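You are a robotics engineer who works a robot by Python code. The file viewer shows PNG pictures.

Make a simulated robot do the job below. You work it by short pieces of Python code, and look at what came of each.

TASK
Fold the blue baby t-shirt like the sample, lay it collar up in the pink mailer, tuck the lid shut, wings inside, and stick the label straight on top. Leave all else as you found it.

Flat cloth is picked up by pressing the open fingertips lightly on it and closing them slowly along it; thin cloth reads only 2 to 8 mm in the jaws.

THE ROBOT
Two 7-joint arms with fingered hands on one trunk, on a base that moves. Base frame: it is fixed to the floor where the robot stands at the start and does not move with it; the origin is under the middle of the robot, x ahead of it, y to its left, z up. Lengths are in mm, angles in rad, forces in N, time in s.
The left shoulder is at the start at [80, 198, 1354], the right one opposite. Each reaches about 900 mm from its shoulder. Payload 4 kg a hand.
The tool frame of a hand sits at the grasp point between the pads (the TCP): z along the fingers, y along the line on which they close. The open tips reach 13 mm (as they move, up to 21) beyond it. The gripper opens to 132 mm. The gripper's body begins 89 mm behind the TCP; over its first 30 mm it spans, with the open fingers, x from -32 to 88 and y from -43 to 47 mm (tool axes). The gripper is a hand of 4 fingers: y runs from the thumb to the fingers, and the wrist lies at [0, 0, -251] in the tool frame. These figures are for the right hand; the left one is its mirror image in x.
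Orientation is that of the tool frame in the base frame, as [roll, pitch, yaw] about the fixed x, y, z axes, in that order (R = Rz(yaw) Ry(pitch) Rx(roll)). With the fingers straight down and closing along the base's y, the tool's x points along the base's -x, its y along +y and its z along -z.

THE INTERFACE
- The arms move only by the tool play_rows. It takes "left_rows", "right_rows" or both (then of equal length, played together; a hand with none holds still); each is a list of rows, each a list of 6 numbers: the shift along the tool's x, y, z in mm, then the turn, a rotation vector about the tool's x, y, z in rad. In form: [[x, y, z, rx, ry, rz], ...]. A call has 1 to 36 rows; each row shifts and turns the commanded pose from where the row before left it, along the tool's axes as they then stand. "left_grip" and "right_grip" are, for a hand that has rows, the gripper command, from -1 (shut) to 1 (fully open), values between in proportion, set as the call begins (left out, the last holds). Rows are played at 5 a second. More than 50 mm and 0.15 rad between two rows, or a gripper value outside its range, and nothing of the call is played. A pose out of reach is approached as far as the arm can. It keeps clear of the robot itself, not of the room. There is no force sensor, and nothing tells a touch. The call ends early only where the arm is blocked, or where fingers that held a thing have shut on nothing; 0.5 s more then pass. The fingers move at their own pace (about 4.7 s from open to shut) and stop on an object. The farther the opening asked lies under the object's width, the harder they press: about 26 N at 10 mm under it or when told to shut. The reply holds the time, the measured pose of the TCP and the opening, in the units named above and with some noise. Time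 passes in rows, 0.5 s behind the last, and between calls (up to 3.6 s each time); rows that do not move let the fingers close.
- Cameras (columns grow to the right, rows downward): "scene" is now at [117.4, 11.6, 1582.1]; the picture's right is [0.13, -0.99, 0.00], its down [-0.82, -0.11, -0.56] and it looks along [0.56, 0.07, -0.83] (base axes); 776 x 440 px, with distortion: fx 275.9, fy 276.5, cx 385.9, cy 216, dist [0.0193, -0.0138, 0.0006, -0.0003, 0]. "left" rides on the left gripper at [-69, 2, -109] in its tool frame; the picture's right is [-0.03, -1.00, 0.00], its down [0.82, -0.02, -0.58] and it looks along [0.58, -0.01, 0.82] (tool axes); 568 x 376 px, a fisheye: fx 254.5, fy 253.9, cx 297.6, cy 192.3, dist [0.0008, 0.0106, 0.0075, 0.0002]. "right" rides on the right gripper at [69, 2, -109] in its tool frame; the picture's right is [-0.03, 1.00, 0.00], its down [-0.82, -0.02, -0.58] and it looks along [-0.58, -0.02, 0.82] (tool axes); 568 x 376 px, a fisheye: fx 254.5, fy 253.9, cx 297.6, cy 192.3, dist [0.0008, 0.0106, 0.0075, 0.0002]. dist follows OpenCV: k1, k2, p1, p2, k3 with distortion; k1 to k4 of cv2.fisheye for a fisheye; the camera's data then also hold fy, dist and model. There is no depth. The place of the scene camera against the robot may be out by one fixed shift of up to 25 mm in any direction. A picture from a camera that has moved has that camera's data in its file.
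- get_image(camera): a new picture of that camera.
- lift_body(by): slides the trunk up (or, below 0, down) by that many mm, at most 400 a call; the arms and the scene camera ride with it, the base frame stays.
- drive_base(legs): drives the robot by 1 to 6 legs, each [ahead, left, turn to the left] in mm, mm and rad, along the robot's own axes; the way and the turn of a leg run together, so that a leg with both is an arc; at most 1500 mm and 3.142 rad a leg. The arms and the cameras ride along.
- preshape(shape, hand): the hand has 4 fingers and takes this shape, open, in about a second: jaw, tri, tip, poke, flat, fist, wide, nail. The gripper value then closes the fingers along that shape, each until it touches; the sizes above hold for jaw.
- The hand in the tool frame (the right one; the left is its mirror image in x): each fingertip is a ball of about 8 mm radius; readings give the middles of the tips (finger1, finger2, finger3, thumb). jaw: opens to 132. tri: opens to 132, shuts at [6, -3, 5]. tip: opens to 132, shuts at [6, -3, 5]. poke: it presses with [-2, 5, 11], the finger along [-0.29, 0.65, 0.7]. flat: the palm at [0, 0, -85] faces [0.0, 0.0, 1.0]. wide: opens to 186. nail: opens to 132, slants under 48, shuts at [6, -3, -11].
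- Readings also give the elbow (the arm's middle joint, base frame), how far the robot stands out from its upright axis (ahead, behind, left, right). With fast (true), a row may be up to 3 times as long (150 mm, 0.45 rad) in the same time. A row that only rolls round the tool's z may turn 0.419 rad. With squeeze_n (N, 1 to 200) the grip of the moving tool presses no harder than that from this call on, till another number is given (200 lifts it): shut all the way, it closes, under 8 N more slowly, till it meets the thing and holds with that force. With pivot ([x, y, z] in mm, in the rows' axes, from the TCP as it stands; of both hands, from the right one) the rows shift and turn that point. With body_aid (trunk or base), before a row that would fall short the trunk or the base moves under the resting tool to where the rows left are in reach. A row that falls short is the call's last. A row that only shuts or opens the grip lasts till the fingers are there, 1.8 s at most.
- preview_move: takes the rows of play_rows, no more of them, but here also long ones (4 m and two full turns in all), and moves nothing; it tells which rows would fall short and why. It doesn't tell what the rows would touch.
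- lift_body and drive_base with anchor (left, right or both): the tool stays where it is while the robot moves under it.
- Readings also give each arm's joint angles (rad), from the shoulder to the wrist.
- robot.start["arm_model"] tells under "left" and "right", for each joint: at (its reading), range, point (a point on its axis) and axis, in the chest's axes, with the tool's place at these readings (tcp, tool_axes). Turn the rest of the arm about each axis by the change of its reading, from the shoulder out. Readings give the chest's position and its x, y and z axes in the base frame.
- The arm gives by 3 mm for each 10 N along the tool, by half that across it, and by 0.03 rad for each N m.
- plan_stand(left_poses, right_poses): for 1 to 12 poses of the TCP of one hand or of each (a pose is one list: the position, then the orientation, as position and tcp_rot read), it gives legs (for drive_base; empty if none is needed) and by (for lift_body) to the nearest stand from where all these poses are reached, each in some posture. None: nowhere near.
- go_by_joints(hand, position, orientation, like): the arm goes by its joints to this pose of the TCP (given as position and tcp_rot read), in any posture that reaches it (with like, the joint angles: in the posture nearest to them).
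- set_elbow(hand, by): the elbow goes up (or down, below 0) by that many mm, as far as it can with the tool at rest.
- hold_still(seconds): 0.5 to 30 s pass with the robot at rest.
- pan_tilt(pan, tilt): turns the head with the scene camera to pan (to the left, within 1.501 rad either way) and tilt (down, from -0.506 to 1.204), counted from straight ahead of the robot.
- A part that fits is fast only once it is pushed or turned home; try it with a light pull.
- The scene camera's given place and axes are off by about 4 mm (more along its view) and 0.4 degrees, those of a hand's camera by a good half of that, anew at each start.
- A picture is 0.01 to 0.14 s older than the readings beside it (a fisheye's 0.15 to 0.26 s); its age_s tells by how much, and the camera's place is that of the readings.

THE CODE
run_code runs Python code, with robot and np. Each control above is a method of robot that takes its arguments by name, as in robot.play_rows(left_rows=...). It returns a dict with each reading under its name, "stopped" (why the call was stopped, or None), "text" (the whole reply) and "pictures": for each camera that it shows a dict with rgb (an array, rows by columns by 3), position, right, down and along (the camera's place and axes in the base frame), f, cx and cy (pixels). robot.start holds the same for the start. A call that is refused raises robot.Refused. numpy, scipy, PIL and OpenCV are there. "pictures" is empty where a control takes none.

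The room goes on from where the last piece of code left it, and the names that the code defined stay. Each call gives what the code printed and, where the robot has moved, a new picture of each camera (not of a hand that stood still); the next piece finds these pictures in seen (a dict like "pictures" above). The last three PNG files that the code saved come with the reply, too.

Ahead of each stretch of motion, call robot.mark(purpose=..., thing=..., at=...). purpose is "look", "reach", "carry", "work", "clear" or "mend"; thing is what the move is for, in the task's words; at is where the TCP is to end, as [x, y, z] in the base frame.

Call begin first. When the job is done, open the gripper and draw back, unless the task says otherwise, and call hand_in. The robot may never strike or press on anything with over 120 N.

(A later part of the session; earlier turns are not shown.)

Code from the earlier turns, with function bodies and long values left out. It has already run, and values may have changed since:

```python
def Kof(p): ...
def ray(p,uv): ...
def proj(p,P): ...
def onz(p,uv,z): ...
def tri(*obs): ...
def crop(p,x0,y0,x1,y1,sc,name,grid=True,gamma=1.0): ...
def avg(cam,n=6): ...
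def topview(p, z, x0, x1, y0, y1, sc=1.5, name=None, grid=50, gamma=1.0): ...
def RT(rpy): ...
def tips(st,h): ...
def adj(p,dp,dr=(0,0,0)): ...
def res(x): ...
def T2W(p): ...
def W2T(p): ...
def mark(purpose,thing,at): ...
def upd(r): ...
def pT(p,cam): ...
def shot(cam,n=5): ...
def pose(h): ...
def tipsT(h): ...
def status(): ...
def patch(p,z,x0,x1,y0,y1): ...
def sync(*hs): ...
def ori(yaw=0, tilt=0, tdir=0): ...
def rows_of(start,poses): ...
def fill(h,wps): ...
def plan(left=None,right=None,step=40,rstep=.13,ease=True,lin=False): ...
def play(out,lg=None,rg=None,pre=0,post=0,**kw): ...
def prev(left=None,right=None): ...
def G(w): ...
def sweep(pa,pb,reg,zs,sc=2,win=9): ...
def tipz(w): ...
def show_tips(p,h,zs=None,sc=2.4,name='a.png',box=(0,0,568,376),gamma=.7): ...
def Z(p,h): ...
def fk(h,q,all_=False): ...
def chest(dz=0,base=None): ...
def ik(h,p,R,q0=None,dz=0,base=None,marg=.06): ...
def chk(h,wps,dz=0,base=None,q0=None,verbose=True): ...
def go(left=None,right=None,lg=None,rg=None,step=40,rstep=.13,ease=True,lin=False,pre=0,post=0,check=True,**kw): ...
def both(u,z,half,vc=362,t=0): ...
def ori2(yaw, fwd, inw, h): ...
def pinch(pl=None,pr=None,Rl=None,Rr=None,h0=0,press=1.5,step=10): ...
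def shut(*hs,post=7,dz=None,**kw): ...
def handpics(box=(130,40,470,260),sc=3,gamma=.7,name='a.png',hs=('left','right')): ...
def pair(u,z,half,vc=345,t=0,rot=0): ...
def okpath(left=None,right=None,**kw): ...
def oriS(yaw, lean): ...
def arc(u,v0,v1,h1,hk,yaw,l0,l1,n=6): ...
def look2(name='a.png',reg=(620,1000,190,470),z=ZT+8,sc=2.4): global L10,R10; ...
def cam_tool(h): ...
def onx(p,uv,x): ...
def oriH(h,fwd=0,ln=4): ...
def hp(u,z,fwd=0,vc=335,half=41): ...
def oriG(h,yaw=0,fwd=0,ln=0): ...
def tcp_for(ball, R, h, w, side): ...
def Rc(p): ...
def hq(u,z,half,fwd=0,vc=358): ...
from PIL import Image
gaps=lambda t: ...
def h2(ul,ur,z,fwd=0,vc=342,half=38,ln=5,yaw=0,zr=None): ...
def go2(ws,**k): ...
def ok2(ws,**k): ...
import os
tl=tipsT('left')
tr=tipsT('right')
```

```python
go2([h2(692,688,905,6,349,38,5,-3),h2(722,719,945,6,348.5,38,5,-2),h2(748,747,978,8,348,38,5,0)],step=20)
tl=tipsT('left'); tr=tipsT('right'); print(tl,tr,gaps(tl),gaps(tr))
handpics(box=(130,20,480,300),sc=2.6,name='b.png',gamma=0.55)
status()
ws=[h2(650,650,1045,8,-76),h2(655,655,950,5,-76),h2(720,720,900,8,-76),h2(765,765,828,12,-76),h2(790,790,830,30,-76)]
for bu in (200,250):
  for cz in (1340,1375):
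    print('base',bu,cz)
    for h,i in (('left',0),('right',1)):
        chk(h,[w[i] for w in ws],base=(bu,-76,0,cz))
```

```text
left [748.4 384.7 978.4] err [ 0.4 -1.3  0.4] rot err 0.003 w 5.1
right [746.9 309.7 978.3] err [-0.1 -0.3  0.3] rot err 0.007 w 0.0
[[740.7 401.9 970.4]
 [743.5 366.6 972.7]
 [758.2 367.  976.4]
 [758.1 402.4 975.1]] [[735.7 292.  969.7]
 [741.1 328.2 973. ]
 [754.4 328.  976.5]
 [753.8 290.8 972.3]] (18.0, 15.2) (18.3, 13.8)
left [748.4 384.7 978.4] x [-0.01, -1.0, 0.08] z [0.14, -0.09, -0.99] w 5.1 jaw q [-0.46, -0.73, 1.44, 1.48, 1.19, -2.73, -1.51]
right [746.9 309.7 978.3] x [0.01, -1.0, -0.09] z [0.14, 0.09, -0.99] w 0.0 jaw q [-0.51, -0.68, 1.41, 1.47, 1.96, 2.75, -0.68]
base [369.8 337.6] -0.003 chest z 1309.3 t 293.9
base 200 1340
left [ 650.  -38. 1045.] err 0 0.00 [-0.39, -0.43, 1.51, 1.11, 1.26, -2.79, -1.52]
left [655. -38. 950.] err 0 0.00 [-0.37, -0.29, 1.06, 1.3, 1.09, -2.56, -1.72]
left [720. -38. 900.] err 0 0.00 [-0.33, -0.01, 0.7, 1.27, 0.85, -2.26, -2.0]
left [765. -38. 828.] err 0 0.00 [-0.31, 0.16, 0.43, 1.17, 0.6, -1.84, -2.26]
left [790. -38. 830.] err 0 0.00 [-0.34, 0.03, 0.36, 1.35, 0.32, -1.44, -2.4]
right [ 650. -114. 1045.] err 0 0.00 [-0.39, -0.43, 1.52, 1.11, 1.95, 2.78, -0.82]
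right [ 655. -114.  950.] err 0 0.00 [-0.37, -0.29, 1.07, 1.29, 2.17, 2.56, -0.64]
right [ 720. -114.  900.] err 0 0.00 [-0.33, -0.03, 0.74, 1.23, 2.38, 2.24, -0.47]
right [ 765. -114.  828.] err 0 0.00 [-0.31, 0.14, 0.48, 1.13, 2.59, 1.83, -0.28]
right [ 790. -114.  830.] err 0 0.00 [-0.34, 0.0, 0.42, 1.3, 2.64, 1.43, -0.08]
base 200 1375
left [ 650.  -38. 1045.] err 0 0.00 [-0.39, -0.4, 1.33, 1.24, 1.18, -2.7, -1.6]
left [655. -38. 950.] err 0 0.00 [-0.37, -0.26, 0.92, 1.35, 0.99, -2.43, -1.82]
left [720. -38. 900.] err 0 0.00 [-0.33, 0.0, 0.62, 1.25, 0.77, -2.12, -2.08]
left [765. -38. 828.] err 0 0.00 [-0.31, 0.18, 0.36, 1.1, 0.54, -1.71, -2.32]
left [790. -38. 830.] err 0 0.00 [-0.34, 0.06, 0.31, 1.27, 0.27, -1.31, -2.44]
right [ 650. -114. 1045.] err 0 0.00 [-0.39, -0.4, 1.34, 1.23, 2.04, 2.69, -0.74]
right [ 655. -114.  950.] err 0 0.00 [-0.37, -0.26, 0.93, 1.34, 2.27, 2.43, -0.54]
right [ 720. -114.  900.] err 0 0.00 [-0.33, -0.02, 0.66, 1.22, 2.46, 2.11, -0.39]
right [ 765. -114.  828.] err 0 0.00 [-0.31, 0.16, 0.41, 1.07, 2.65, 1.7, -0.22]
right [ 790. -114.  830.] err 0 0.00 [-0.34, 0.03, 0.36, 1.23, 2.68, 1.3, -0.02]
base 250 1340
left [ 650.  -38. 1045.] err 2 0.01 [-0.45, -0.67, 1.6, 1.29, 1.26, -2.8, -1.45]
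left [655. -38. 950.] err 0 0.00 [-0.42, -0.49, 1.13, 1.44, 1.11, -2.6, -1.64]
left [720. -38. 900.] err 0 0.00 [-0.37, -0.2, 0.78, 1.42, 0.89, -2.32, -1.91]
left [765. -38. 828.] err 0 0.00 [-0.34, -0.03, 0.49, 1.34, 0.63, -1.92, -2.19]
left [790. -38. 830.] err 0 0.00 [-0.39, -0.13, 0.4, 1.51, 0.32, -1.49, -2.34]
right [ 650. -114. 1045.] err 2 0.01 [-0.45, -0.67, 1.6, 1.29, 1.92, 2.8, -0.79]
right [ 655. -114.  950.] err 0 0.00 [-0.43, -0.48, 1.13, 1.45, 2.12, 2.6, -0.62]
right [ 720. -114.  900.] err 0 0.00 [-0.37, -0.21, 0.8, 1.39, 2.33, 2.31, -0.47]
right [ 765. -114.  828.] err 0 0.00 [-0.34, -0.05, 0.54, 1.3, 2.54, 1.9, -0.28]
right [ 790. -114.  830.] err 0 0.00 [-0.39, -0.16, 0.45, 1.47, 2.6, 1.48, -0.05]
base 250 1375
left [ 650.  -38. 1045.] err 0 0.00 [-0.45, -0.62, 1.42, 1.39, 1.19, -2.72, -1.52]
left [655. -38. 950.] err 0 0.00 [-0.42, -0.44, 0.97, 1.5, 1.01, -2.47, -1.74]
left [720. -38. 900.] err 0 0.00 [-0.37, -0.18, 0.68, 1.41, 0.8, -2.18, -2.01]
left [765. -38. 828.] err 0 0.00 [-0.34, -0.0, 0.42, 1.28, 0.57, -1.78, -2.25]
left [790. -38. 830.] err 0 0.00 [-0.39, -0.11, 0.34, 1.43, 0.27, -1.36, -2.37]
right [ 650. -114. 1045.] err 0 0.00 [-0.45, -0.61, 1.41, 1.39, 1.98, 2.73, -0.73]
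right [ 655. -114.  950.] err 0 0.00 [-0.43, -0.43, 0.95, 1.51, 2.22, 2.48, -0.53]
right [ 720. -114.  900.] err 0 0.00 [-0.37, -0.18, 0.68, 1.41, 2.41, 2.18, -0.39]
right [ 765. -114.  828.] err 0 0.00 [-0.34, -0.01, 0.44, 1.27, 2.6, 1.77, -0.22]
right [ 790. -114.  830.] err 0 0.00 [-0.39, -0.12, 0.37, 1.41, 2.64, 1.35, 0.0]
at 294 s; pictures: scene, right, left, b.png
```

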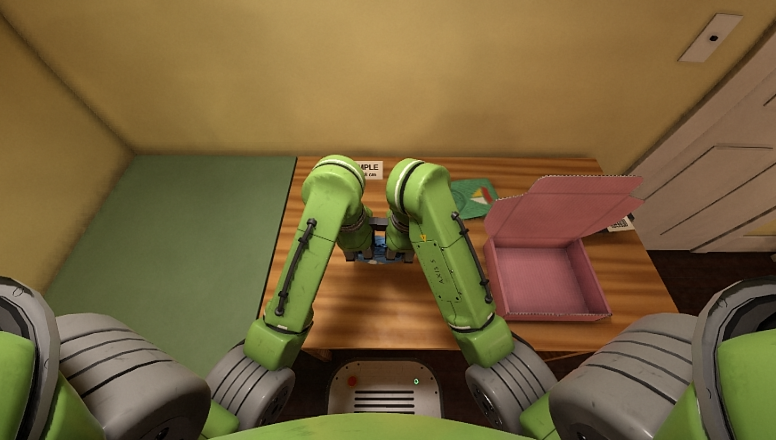

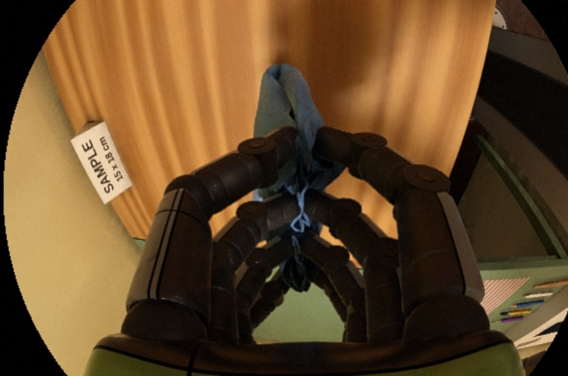

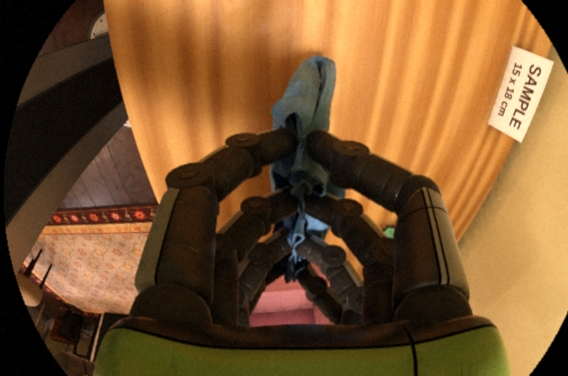

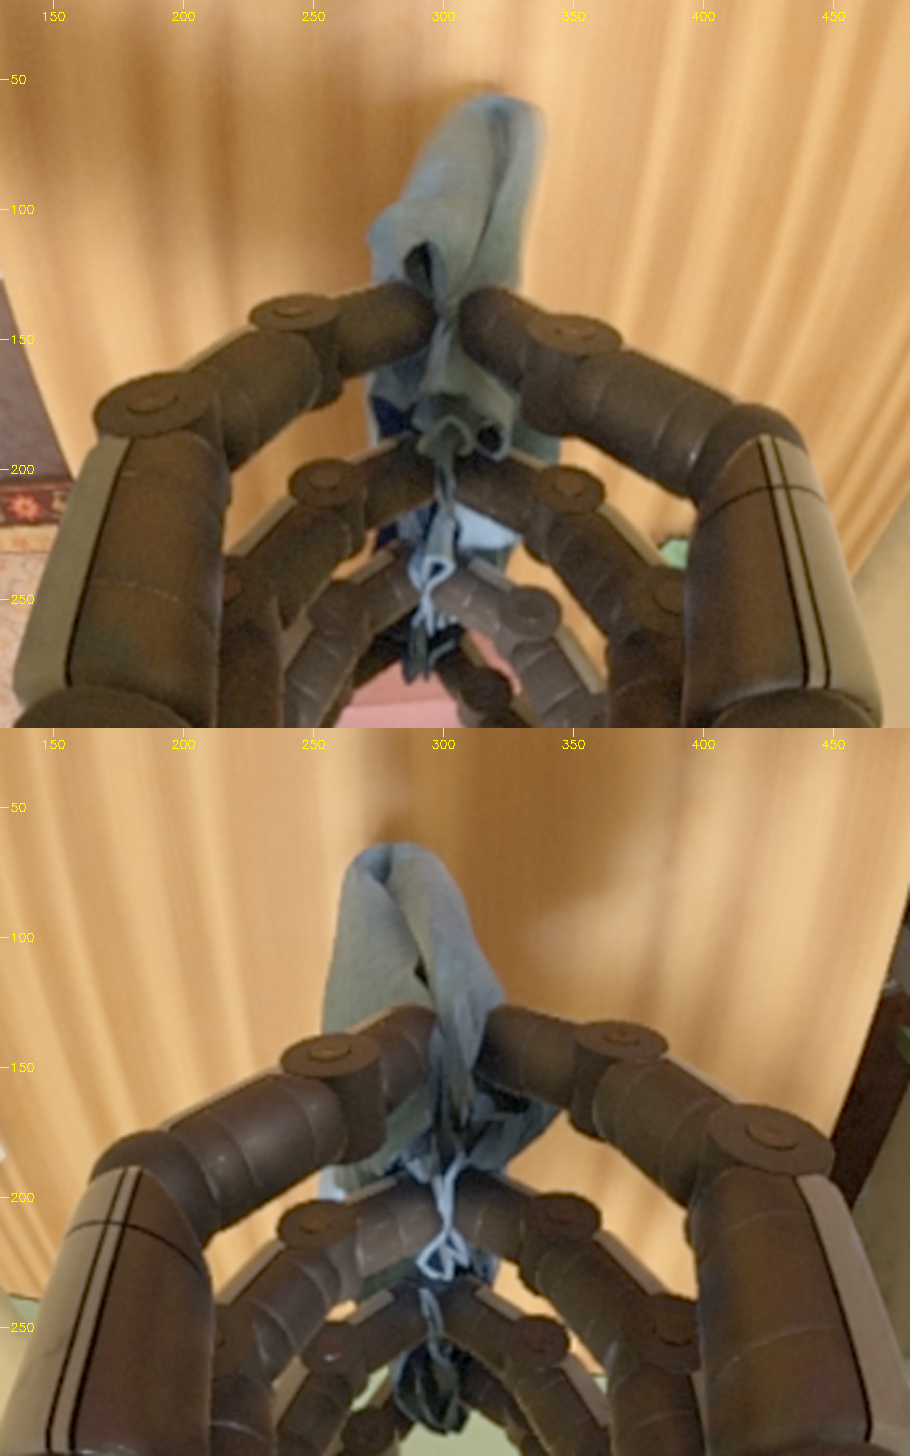

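```python
Lp=shot('left'); Rp=shot('right')
crop(Lp,240,30,380,230,4,'a.png',gamma=0.6); crop(Rp,220,30,360,230,4,'b.png',gamma=0.6)
a=Image.open('a.png'); b=Image.open('b.png')
im=Image.new('RGB',(a.width+b.width,a.height)); im.paste(a,(0,0)); im.paste(b,(a.width,0)); im.save('a.png'); os.remove('b.png')
def onpl(p,uv,ax,val):
    q=onz(p,uv,0.0); c=np.array(p['position']); d=np.array([q[0],q[1],0.0])-c
    return c+d*(val-c[ax])/d[ax]
print(Lp['position'],Rp['position'])
for v in (415,420,425): print('L',onpl(Lp,(322,60),1,v))
for v in (270,275,280): print('R',onpl(Rp,(280,67),1,v))
```

```text
[ 732.1  463.1 1079.9] [ 730.2  231.3 1079.5]
Traceback (most recent call last):
  File "code100", line 9, in <module>
    for v in (415,420,425): print('L',onpl(Lp,(322,60),1,v))
                                      ~~~~^^^^^^^^^^^^^^^^^
  File "code100", line 6, in onpl
    q=onz(p,uv,0.0); c=np.array(p['position']); d=np.array([q[0],q[1],0.0])-c
                                                                 ~^^^
IndexError: index 1 is out of bounds for axis 0 with size 1
at 294 s; pictures: a.png
```

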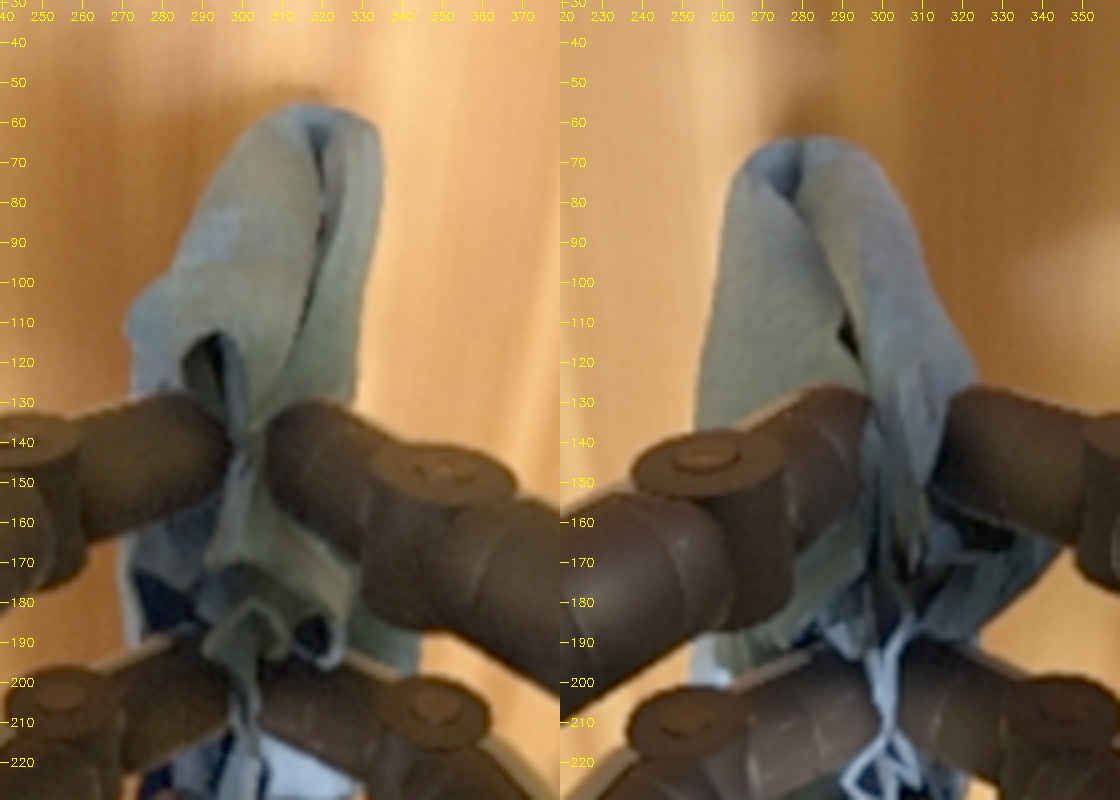

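```python
def onz1(p,uv,z): return np.array(onz(p,uv,z)).reshape(-1)[:3]
def onpl(p,uv,ax,val):
    q=onz1(p,uv,0.0); c=np.array(p['position']); d=np.array([q[0],q[1],0.0])-c
    return c+d*(val-c[ax])/d[ax]
for z in (835,845,855): print(z,onz1(Lp,(319,58),z),onz1(Rp,(279,65),z))
```

```text
835 [787.8 419.5 835. ] [783.5 281.9 835. ]
845 [785.6 421.2 845. ] [781.3 279.8 845. ]
855 [783.3 423.  855. ] [779.1 277.7 855. ]
at 294 s; pictures: none, as the robot has not moved
```

```python
mark('carry','folded blue t-shirt to the pink mailer',(593,-38,1065))
r=robot.lift_body(by=88); upd(r); sync()
r=robot.drive_base(legs=[[-155,-422,0.003]]); upd(r); sync(); print(r['stopped'])
status()
tl=tipsT('left'); tr=tipsT('right'); print(gaps(tl),gaps(tr))
S=shot('scene'); Lp=shot('left'); Rp=shot('right')
Image.fromarray(S['rgb']).resize((1552,880),Image.LANCZOS).save('a.png')
im=np.concatenate([Lp['rgb'],Rp['rgb']],1)
Image.fromarray(im).resize((im.shape[1]*3//2,im.shape[0]*3//2),Image.LANCZOS).save('c.png')
```

```text
None
left [ 592.7  -42.7 1066.9] x [-0.01, -1.0, 0.08] z [0.14, -0.08, -0.99] w 5.1 jaw q [-0.46, -0.79, 1.53, 1.42, 1.14, -2.67, -1.56]
right [ 591.6 -116.9 1066.3] x [0.01, -1.0, -0.09] z [0.14, 0.09, -0.99] w 0.0 jaw q [-0.51, -0.76, 1.54, 1.38, 2.05, 2.65, -0.59]
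base [215.5 -86.4] 0.001 chest z 1391.2 t 298.6
(18.0, 15.2) (18.3, 13.8)
at 299 s; pictures: scene, right, left, a.png, c.png
```

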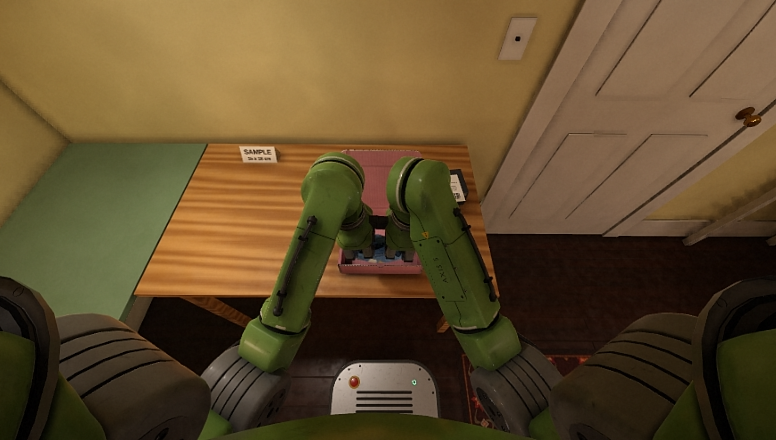

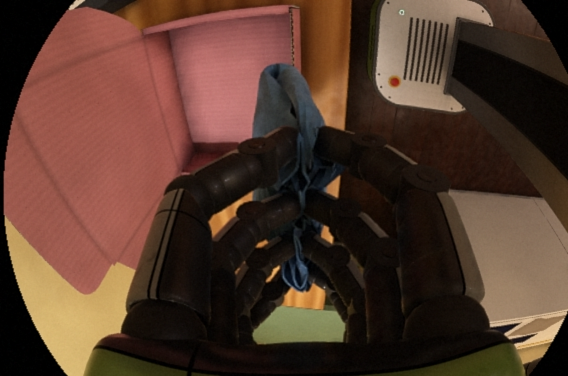

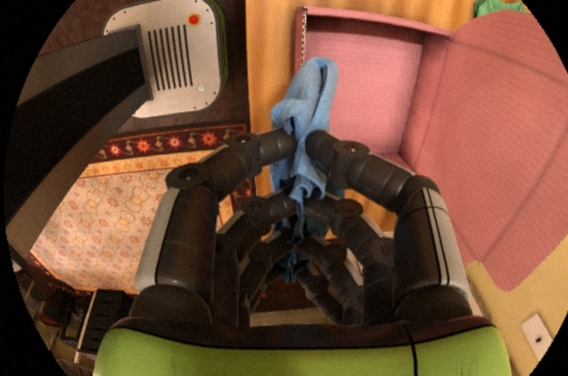

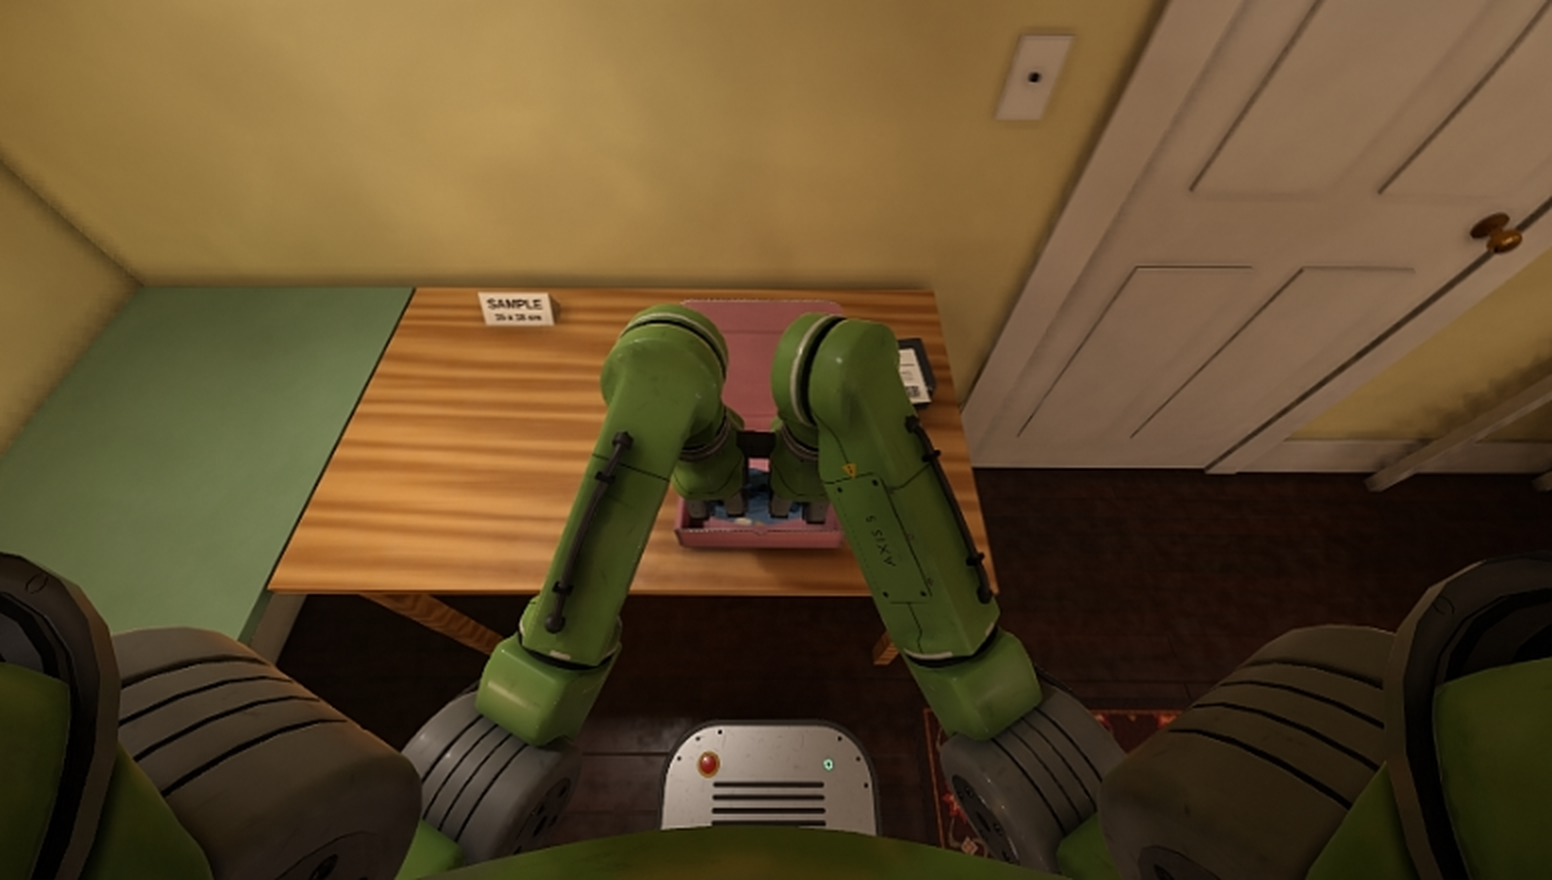

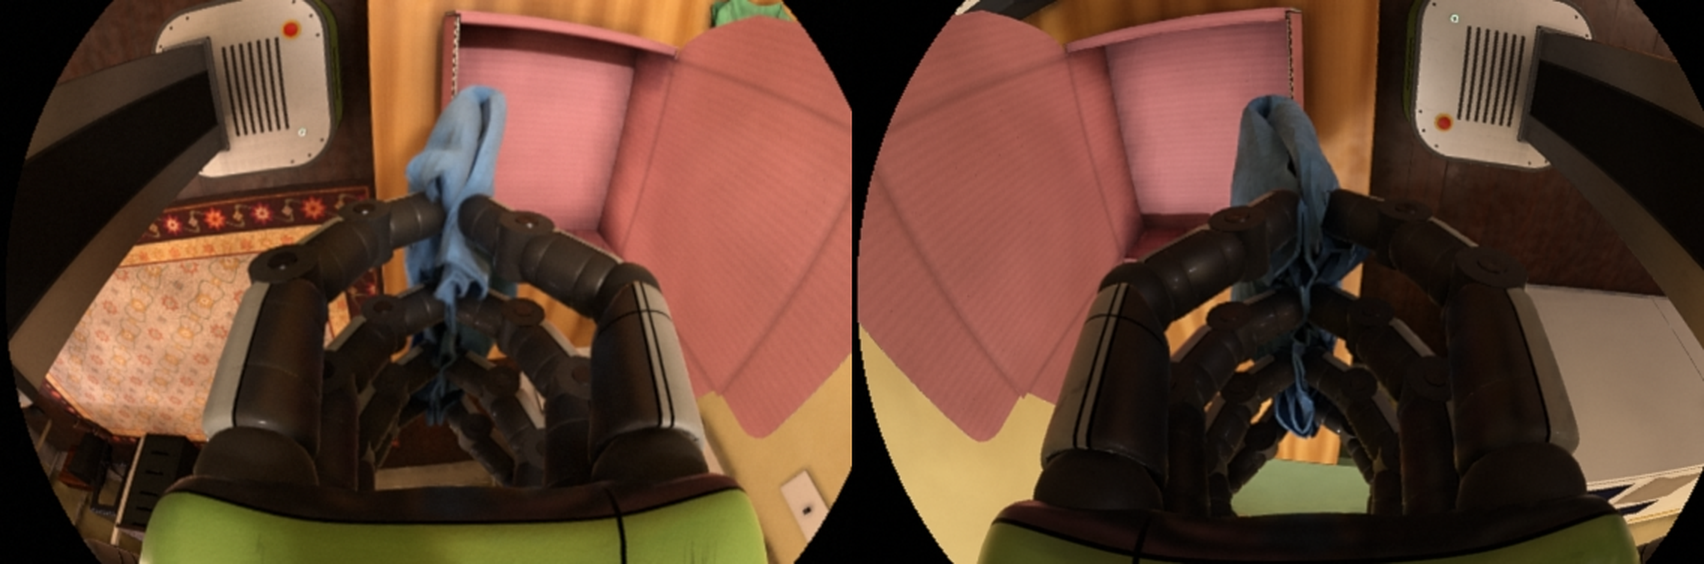

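```python
from PIL import ImageDraw
def overlay(p,polys,name,box=None,sc=2.5,gamma=0.7,col=(0,255,0)):
    rgb=(255*(p['rgb']/255.0)**gamma).astype(np.uint8)
    H,W=rgb.shape[:2]
    if box is None: box=(0,0,W,H)
    im=Image.fromarray(rgb).crop(box).resize((int((box[2]-box[0])*sc),int((box[3]-box[1])*sc)),Image.LANCZOS)
    d=ImageDraw.Draw(im)
    for P in polys:
        P=np.array(P,float)
        for a,b in zip(P[:-1],P[1:]):
            pts=np.array([a+(b-a)*t for t in np.linspace(0,1,14)])
            uv=np.array(proj(p,pts)).reshape(-1,2)
            for x,y in uv:
                X=(x+0.5-box[0])*sc;Y=(y+0.5-box[1])*sc
                d.ellipse((X-1.3,Y-1.3,X+1.3,Y+1.3),fill=col)
    if name: im.save(name)
    return im
BOXP=[[(624,47,866),(828,47,866),(828,-198.5,866),(624,-198.5,866),(624,47,866)],[(627,38,806.5),(825,38,806.5),(825,-189.5,806.5),(627,-189.5,806.5),(627,38,806.5)],
      [(827,34,867),(827,34,1068.5),(827,-187,1068.5),(827,-187,867)]]
overlay(Lp,BOXP,'a.png',box=(270,0,568,320),sc=3); overlay(Rp,BOXP,'b.png',box=(0,0,330,320),sc=3)
VC=-78.5
lay1=[h2(640,640,1050,0,VC),h2(672,672,1000,-9,VC),h2(684,684,950,-14,VC),h2(692,692,936,-14,VC)]
lay2=[h2(716,716,915,-9,VC),h2(740,740,885,-2,VC),h2(756,756,855,6,VC),h2(762,762,836,10,VC)]
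print(ok2(lay1+lay2))
```

```text
(True, 'every row is in reach\nleft fingertips at the last pose, as now bent (base frame): [[749.0, -99.0, 827.0], [748.0, -135.0, 830.0], [762.0, -136.0, 834.0], [766.0, -100.0, 832.0]]\nright fingertips at the last pose, as now bent (base frame): [[735.0, -209.0, 827.0], [744.0, -174.0, 830.0], [756.0, -175.0, 835.0], [752.0, -212.0, 830.0]]')
at 299 s; pictures: scene, a.png, b.png
```

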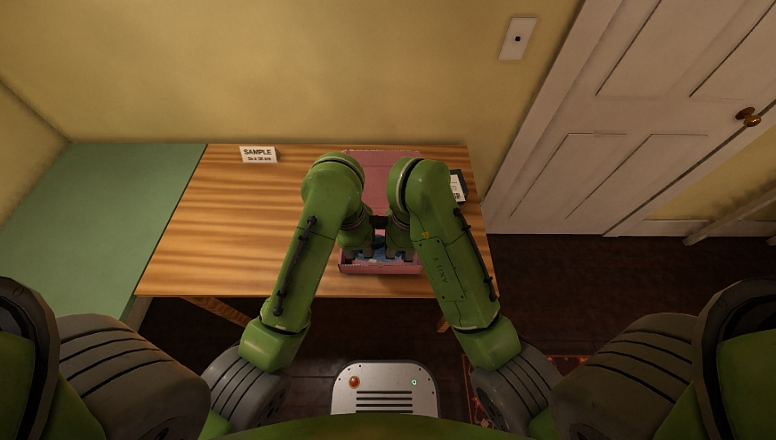

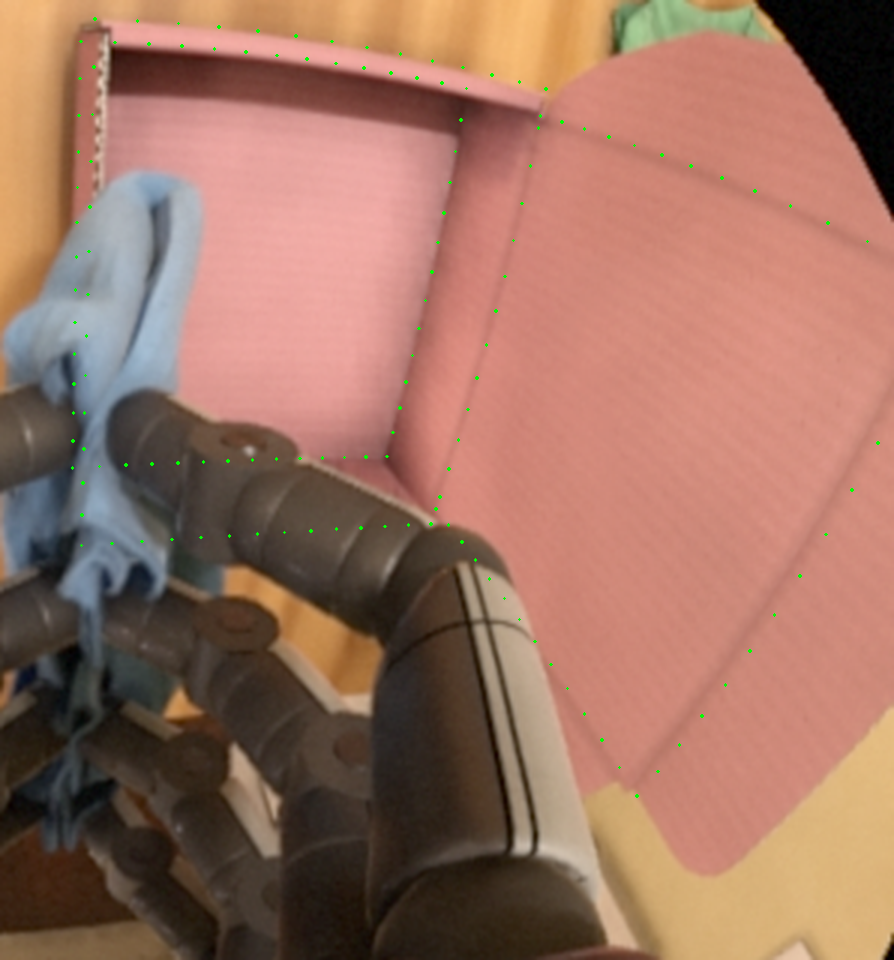

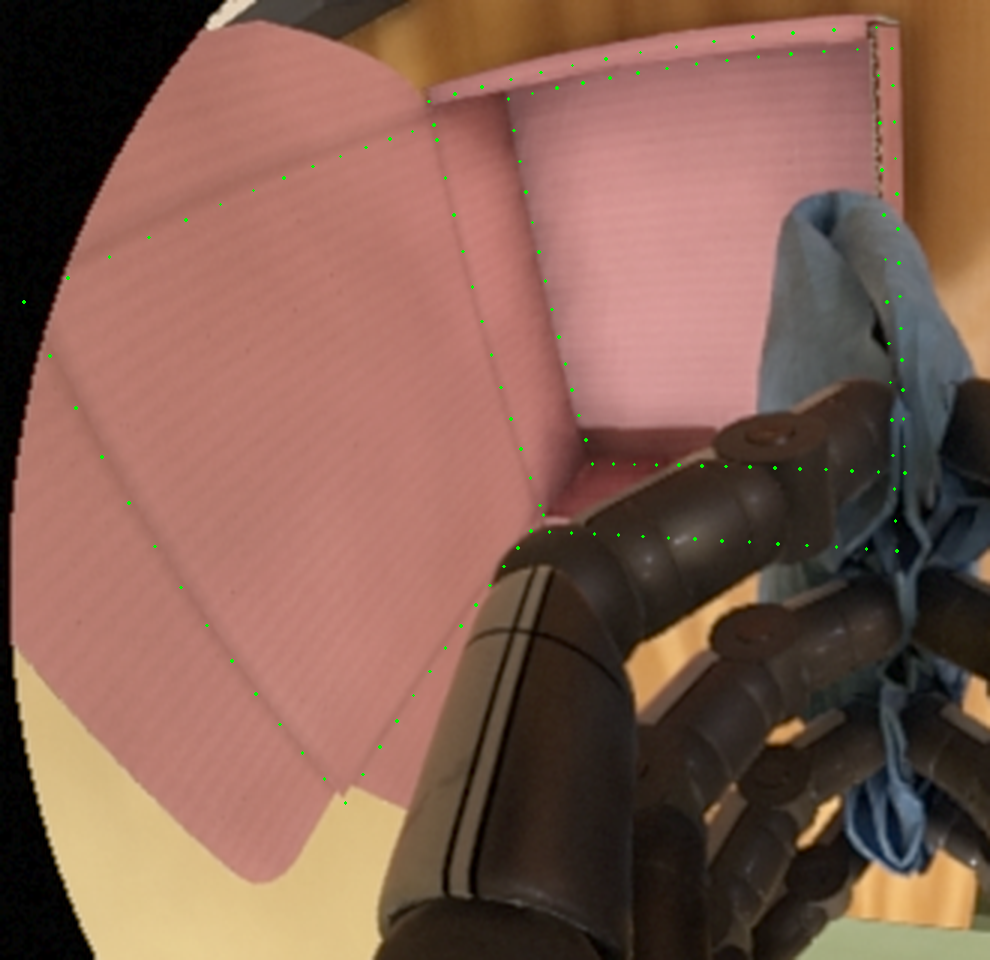

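```python
VC=-81
lay1=[h2(640,640,1050,0,VC),h2(672,672,1000,-9,VC),h2(684,684,950,-14,VC),h2(692,692,936,-14,VC)]
mark('carry','folded blue t-shirt into the pink mailer',(762,-43,836))
go2(lay1,step=28)
tl=tipsT('left'); tr=tipsT('right'); print(gaps(tl),gaps(tr))
handpics(box=(130,0,480,260),sc=2.8,name='b.png',gamma=0.6)
```

```text
left [693.4 -40.1 935.5] err [ 1.4  2.9 -0.5] rot err 0.001 w 5.1
right [ 693.2 -116.4  936.1] err [1.2 2.6 0.1] rot err 0.007 w 0.0
(17.0, 15.2) (18.0, 14.4)
at 302 s; pictures: scene, right, left, b.png
```

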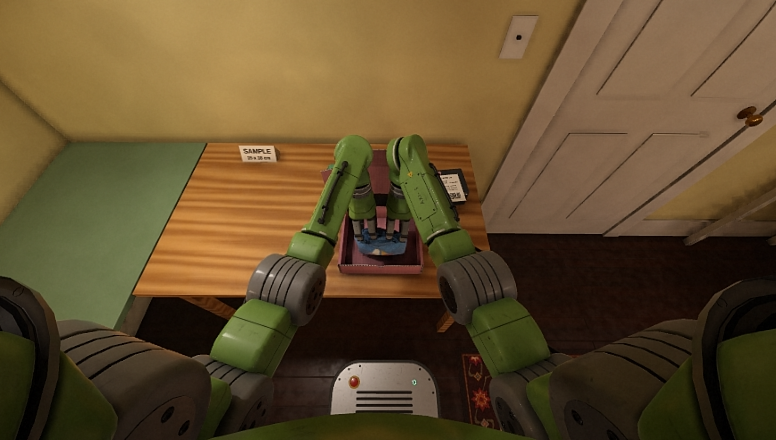

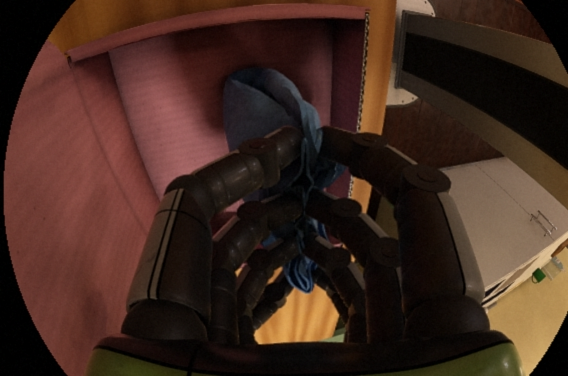

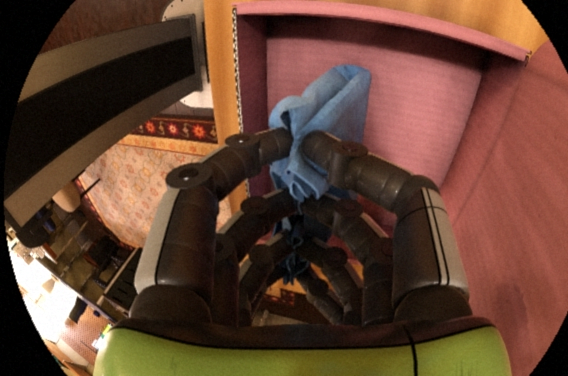

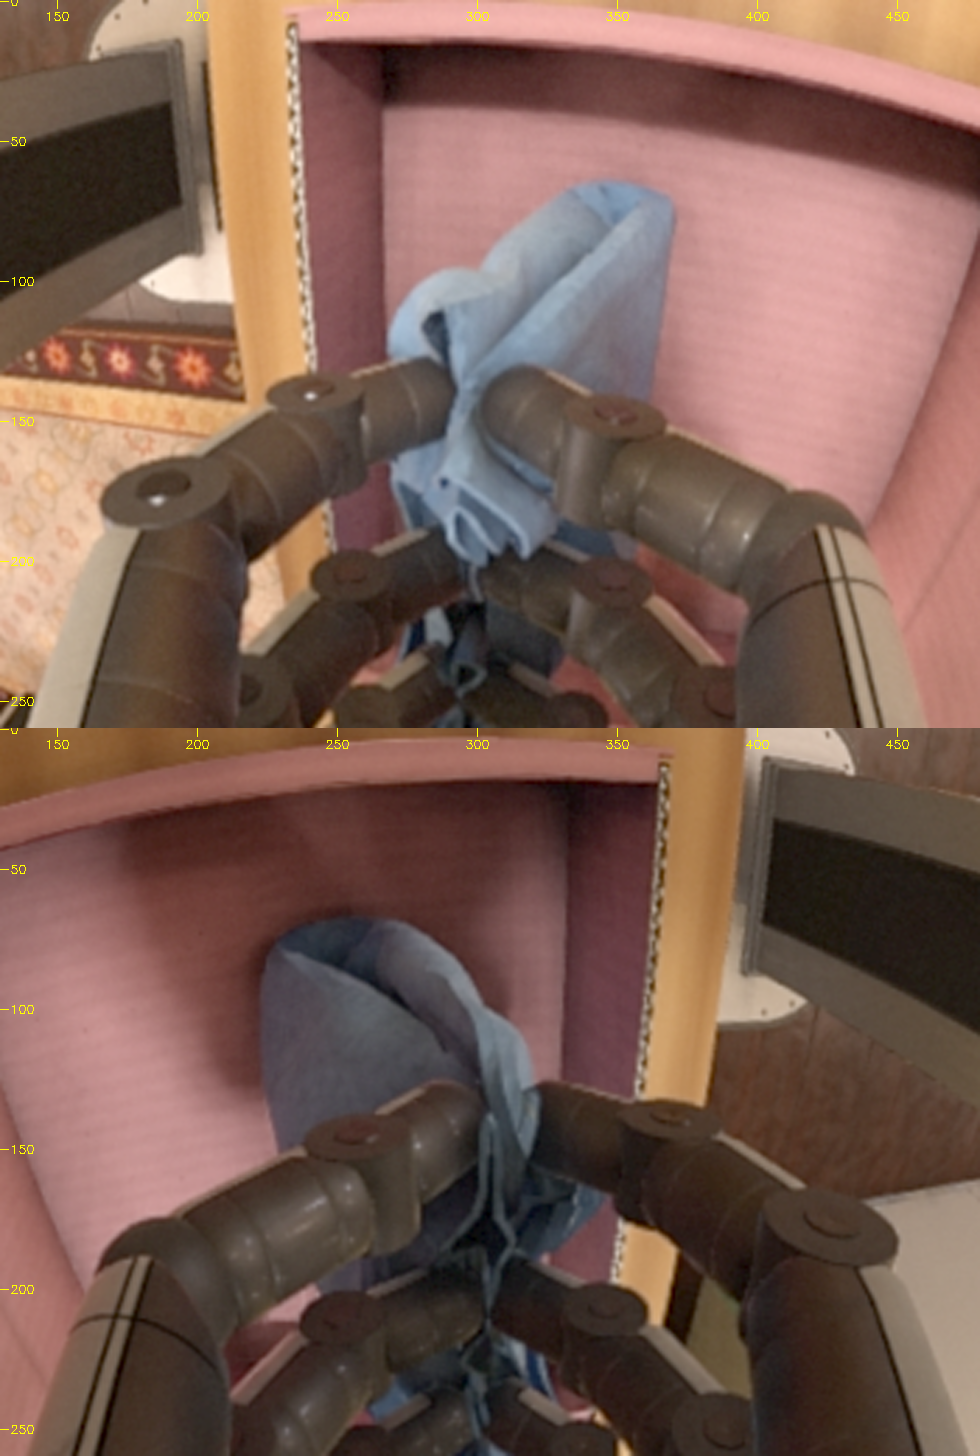

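```python
Lp=shot('left'); Rp=shot('right')
for z in (808,815): print(z,onz1(Lp,(350,67),z),onz1(Lp,(370,72),z),onz1(Rp,(252,70),z),onz1(Rp,(226,80),z))
print(onz1(Lp,(266,37),806.5),onz1(Rp,(332,30),806.5))
```

```text
808 [707.   -6.7 808. ] [724.9  -8.6 808. ] [ 701.9 -147.1  808. ] [ 725.7 -141.4  808. ]
815 [707.3  -5.3 815. ] [724.6  -7.2 815. ] [ 702.3 -148.5  815. ] [ 725.4 -143.   815. ]
[629.8  15.7 806.5] [ 627.4 -179.5  806.5]
at 302 s; pictures: none, as the robot has not moved
```

```python
mark('mend','folded blue t-shirt (set its fold by the front wall)',(636,-43,936))
go2([h2(688,688,951,-14,VC),h2(648,648,953,-14,VC),h2(636,636,948,-14,VC),h2(636,636,935,-14,VC)],step=18)
Lp=shot('left'); Rp=shot('right')
handpics(box=(130,0,480,260),sc=2.8,name='a.png',gamma=0.6)
mark('carry','folded blue t-shirt into the pink mailer',(762,-43,836))
go2([h2(665,665,932,-14,VC),h2(695,695,922,-12,VC),h2(722,722,903,-8,VC)],step=16)
tl=tipsT('left'); tr=tipsT('right'); print(gaps(tl),gaps(tr))
handpics(box=(130,0,480,260),sc=2.8,name='b.png',gamma=0.6)
```

```text
left [637.4 -40.3 934.1] err [ 1.4  2.7 -0.9] rot err 0.001 w 5.1
right [ 637.1 -117.1  934.9] err [ 1.1  1.9 -0.1] rot err 0.005 w 0.0
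left [722.6 -40.  902.6] err [ 0.6  3.  -0.4] rot err 0.006 w 5.1
right [ 723.2 -116.9  902.6] err [ 1.2  2.1 -0.4] rot err 0.004 w 0.0
(17.0, 15.2) (19.5, 14.4)
at 306 s; pictures: scene, right, left, a.png, b.png
```

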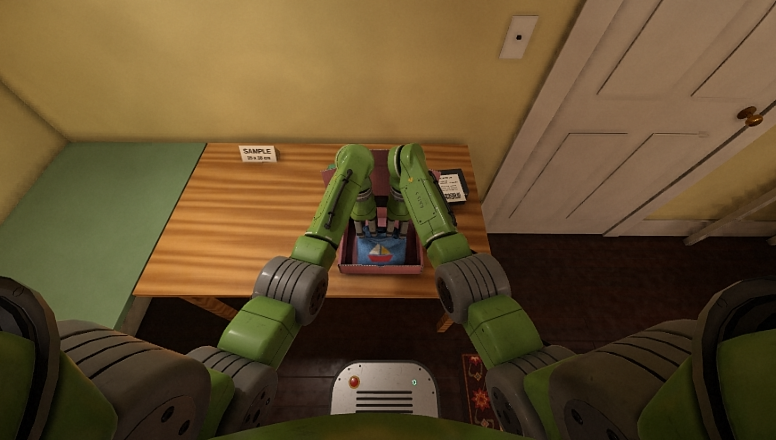

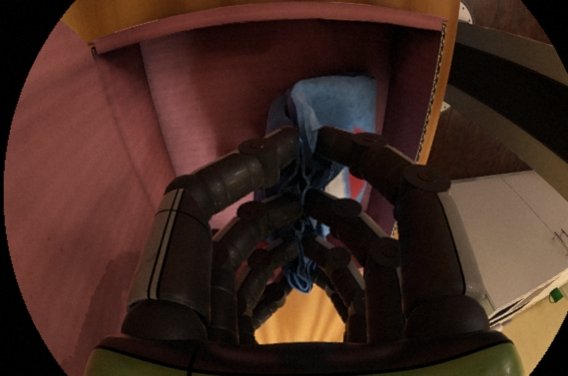

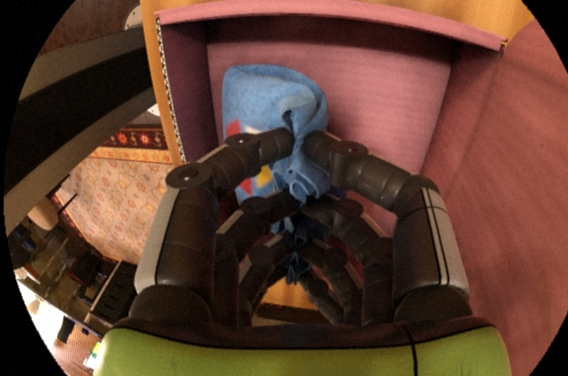

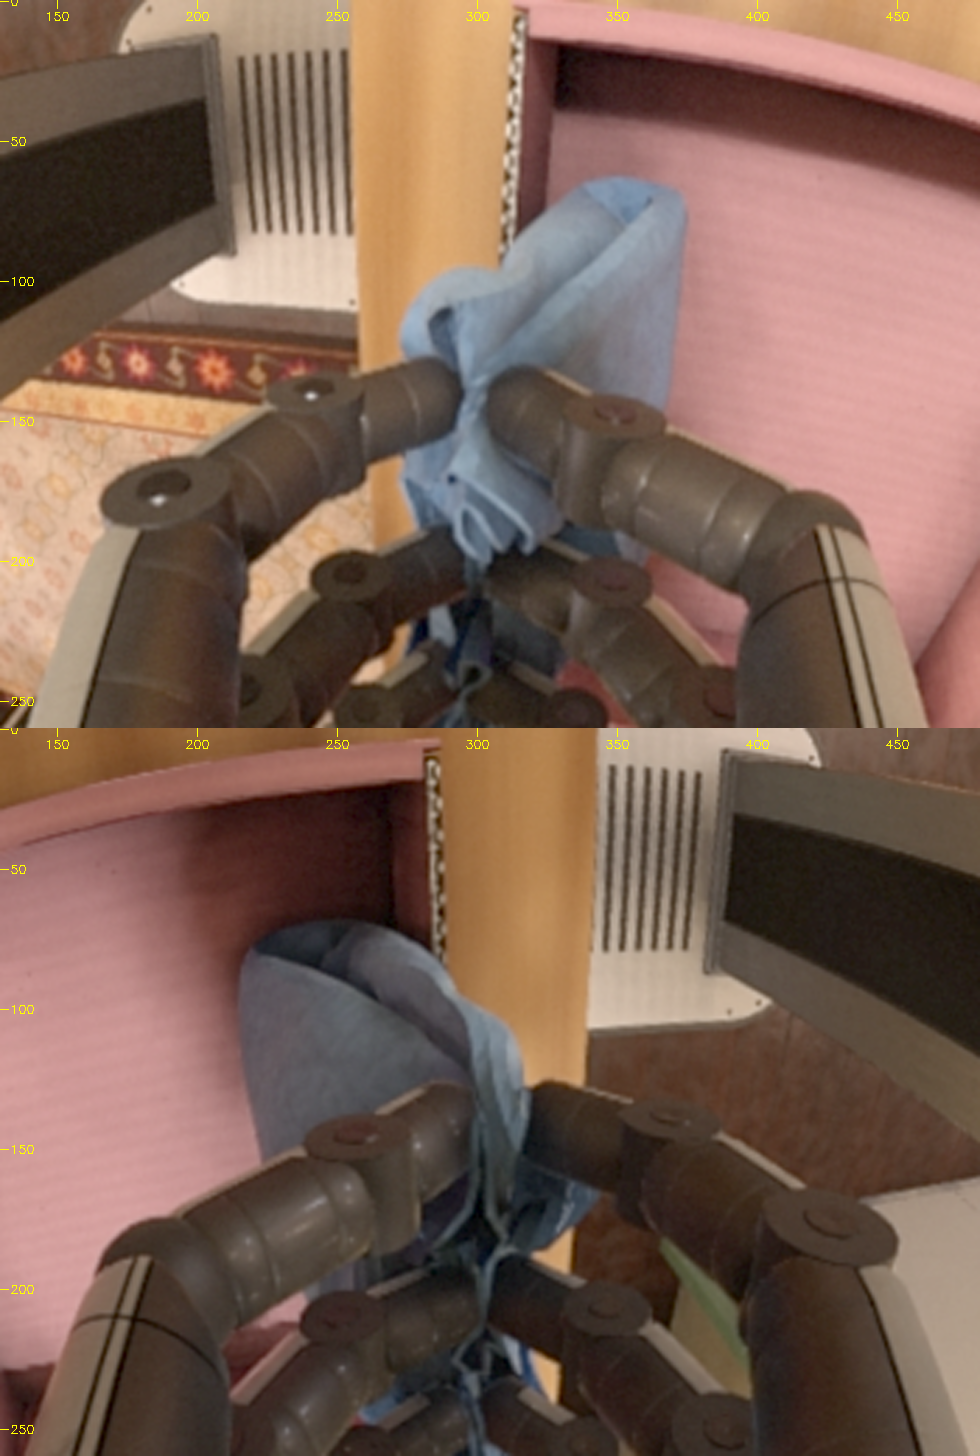

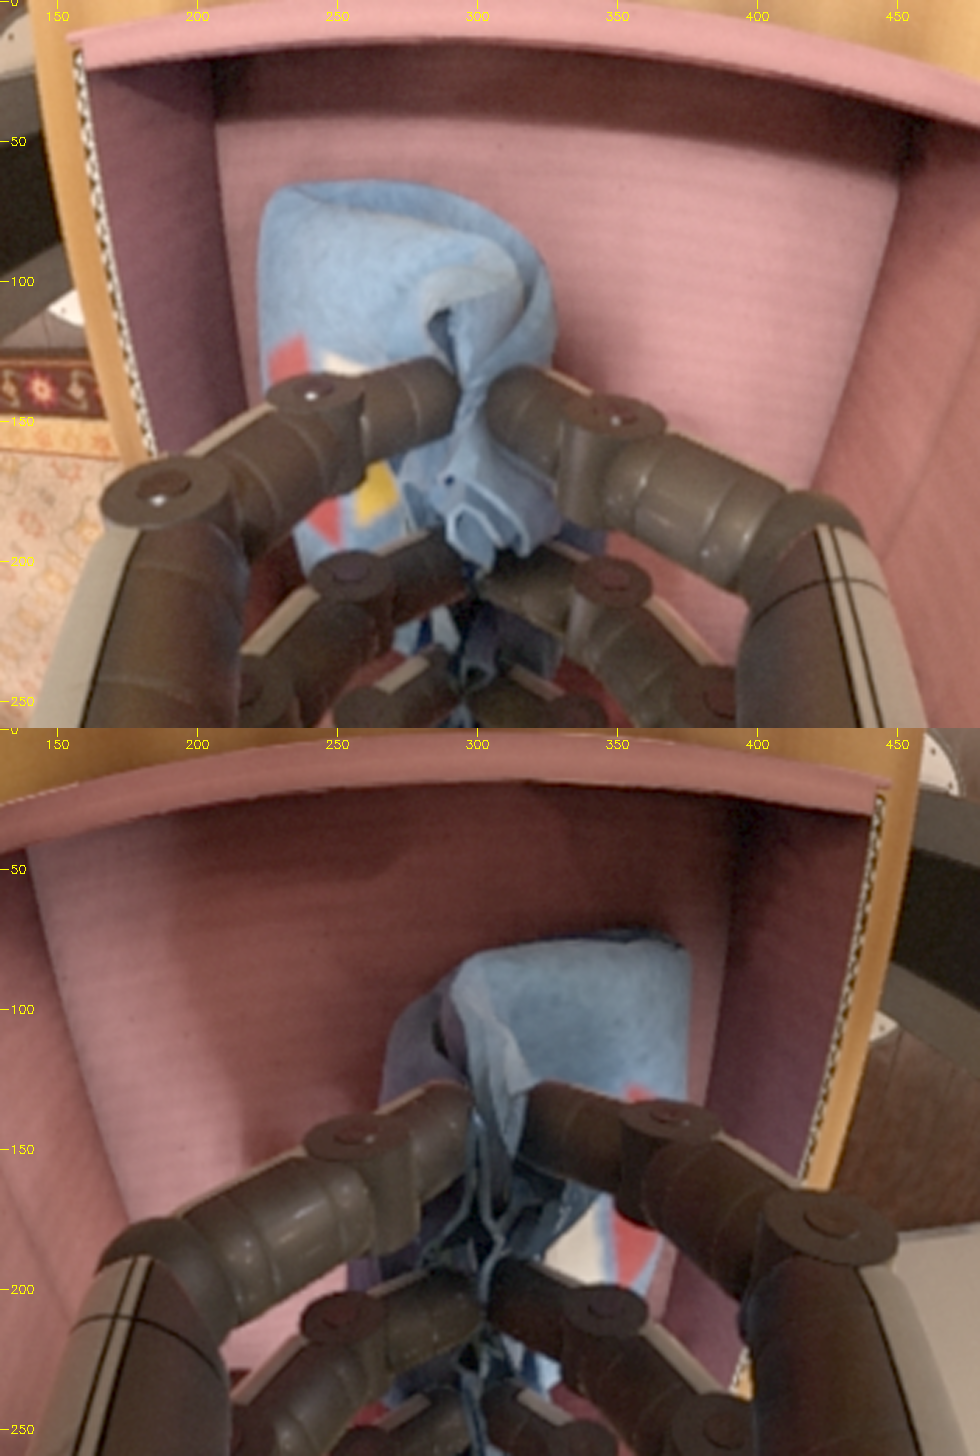

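```python
go2([h2(743,743,878,0,VC),h2(756,756,853,8,VC),h2(761,761,834,14,VC)],step=16)
status()
tl=tipsT('left'); tr=tipsT('right'); print(tl,tr,gaps(tl),gaps(tr))
S=shot('scene'); Lp=shot('left'); Rp=shot('right')
handpics(box=(100,0,500,280),sc=2.6,name='b.png',gamma=0.55)
topview(Lp,820,600,850,-120,60,sc=3.5,name='a.png',grid=20,gamma=0.6)
topview(Rp,820,600,850,-210,-30,sc=3.5,name='c.png',grid=20,gamma=0.5)
a=Image.open('a.png'); b=Image.open('c.png')
im=Image.new('RGB',(a.width+b.width,a.height)); im.paste(a,(0,0)); im.paste(b,(a.width,0)); im.save('a.png'); os.remove('c.png')
```

```text
left [762.2 -40.8 834.7] err [1.2 2.2 0.7] rot err 0.005 w 4.9
right [ 762.2 -117.   835.1] err [1.2 2.  1.1] rot err 0.006 w 0.0
left [762.2 -40.8 834.7] x [-0.02, -1.0, 0.08] z [0.24, -0.09, -0.97] w 4.9 jaw q [-0.31, -0.05, 0.68, 0.96, 0.48, -1.6, -2.36]
right [ 762.2 -117.   835.1] x [0.02, -1.0, -0.09] z [0.24, 0.09, -0.97] w 0.0 jaw q [-0.34, -0.06, 0.76, 0.87, 2.69, 1.56, -0.13]
base [213.1 -85.7] -0.002 chest z 1388.0 t 307.4
[[755.3 -23.7 826. ]
 [757.3 -59.1 830.1]
 [772.3 -58.5 833.8]
 [772.5 -22.5 832.6]] [[ 751.  -134.5  825.8]
 [ 756.9  -98.6  829.2]
 [ 769.1  -98.7  835.3]
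 [ 770.  -136.2  830.3]] (18.5, 15.5) (19.6, 13.6)
at 308 s; pictures: scene, right, left, b.png, a.png
```

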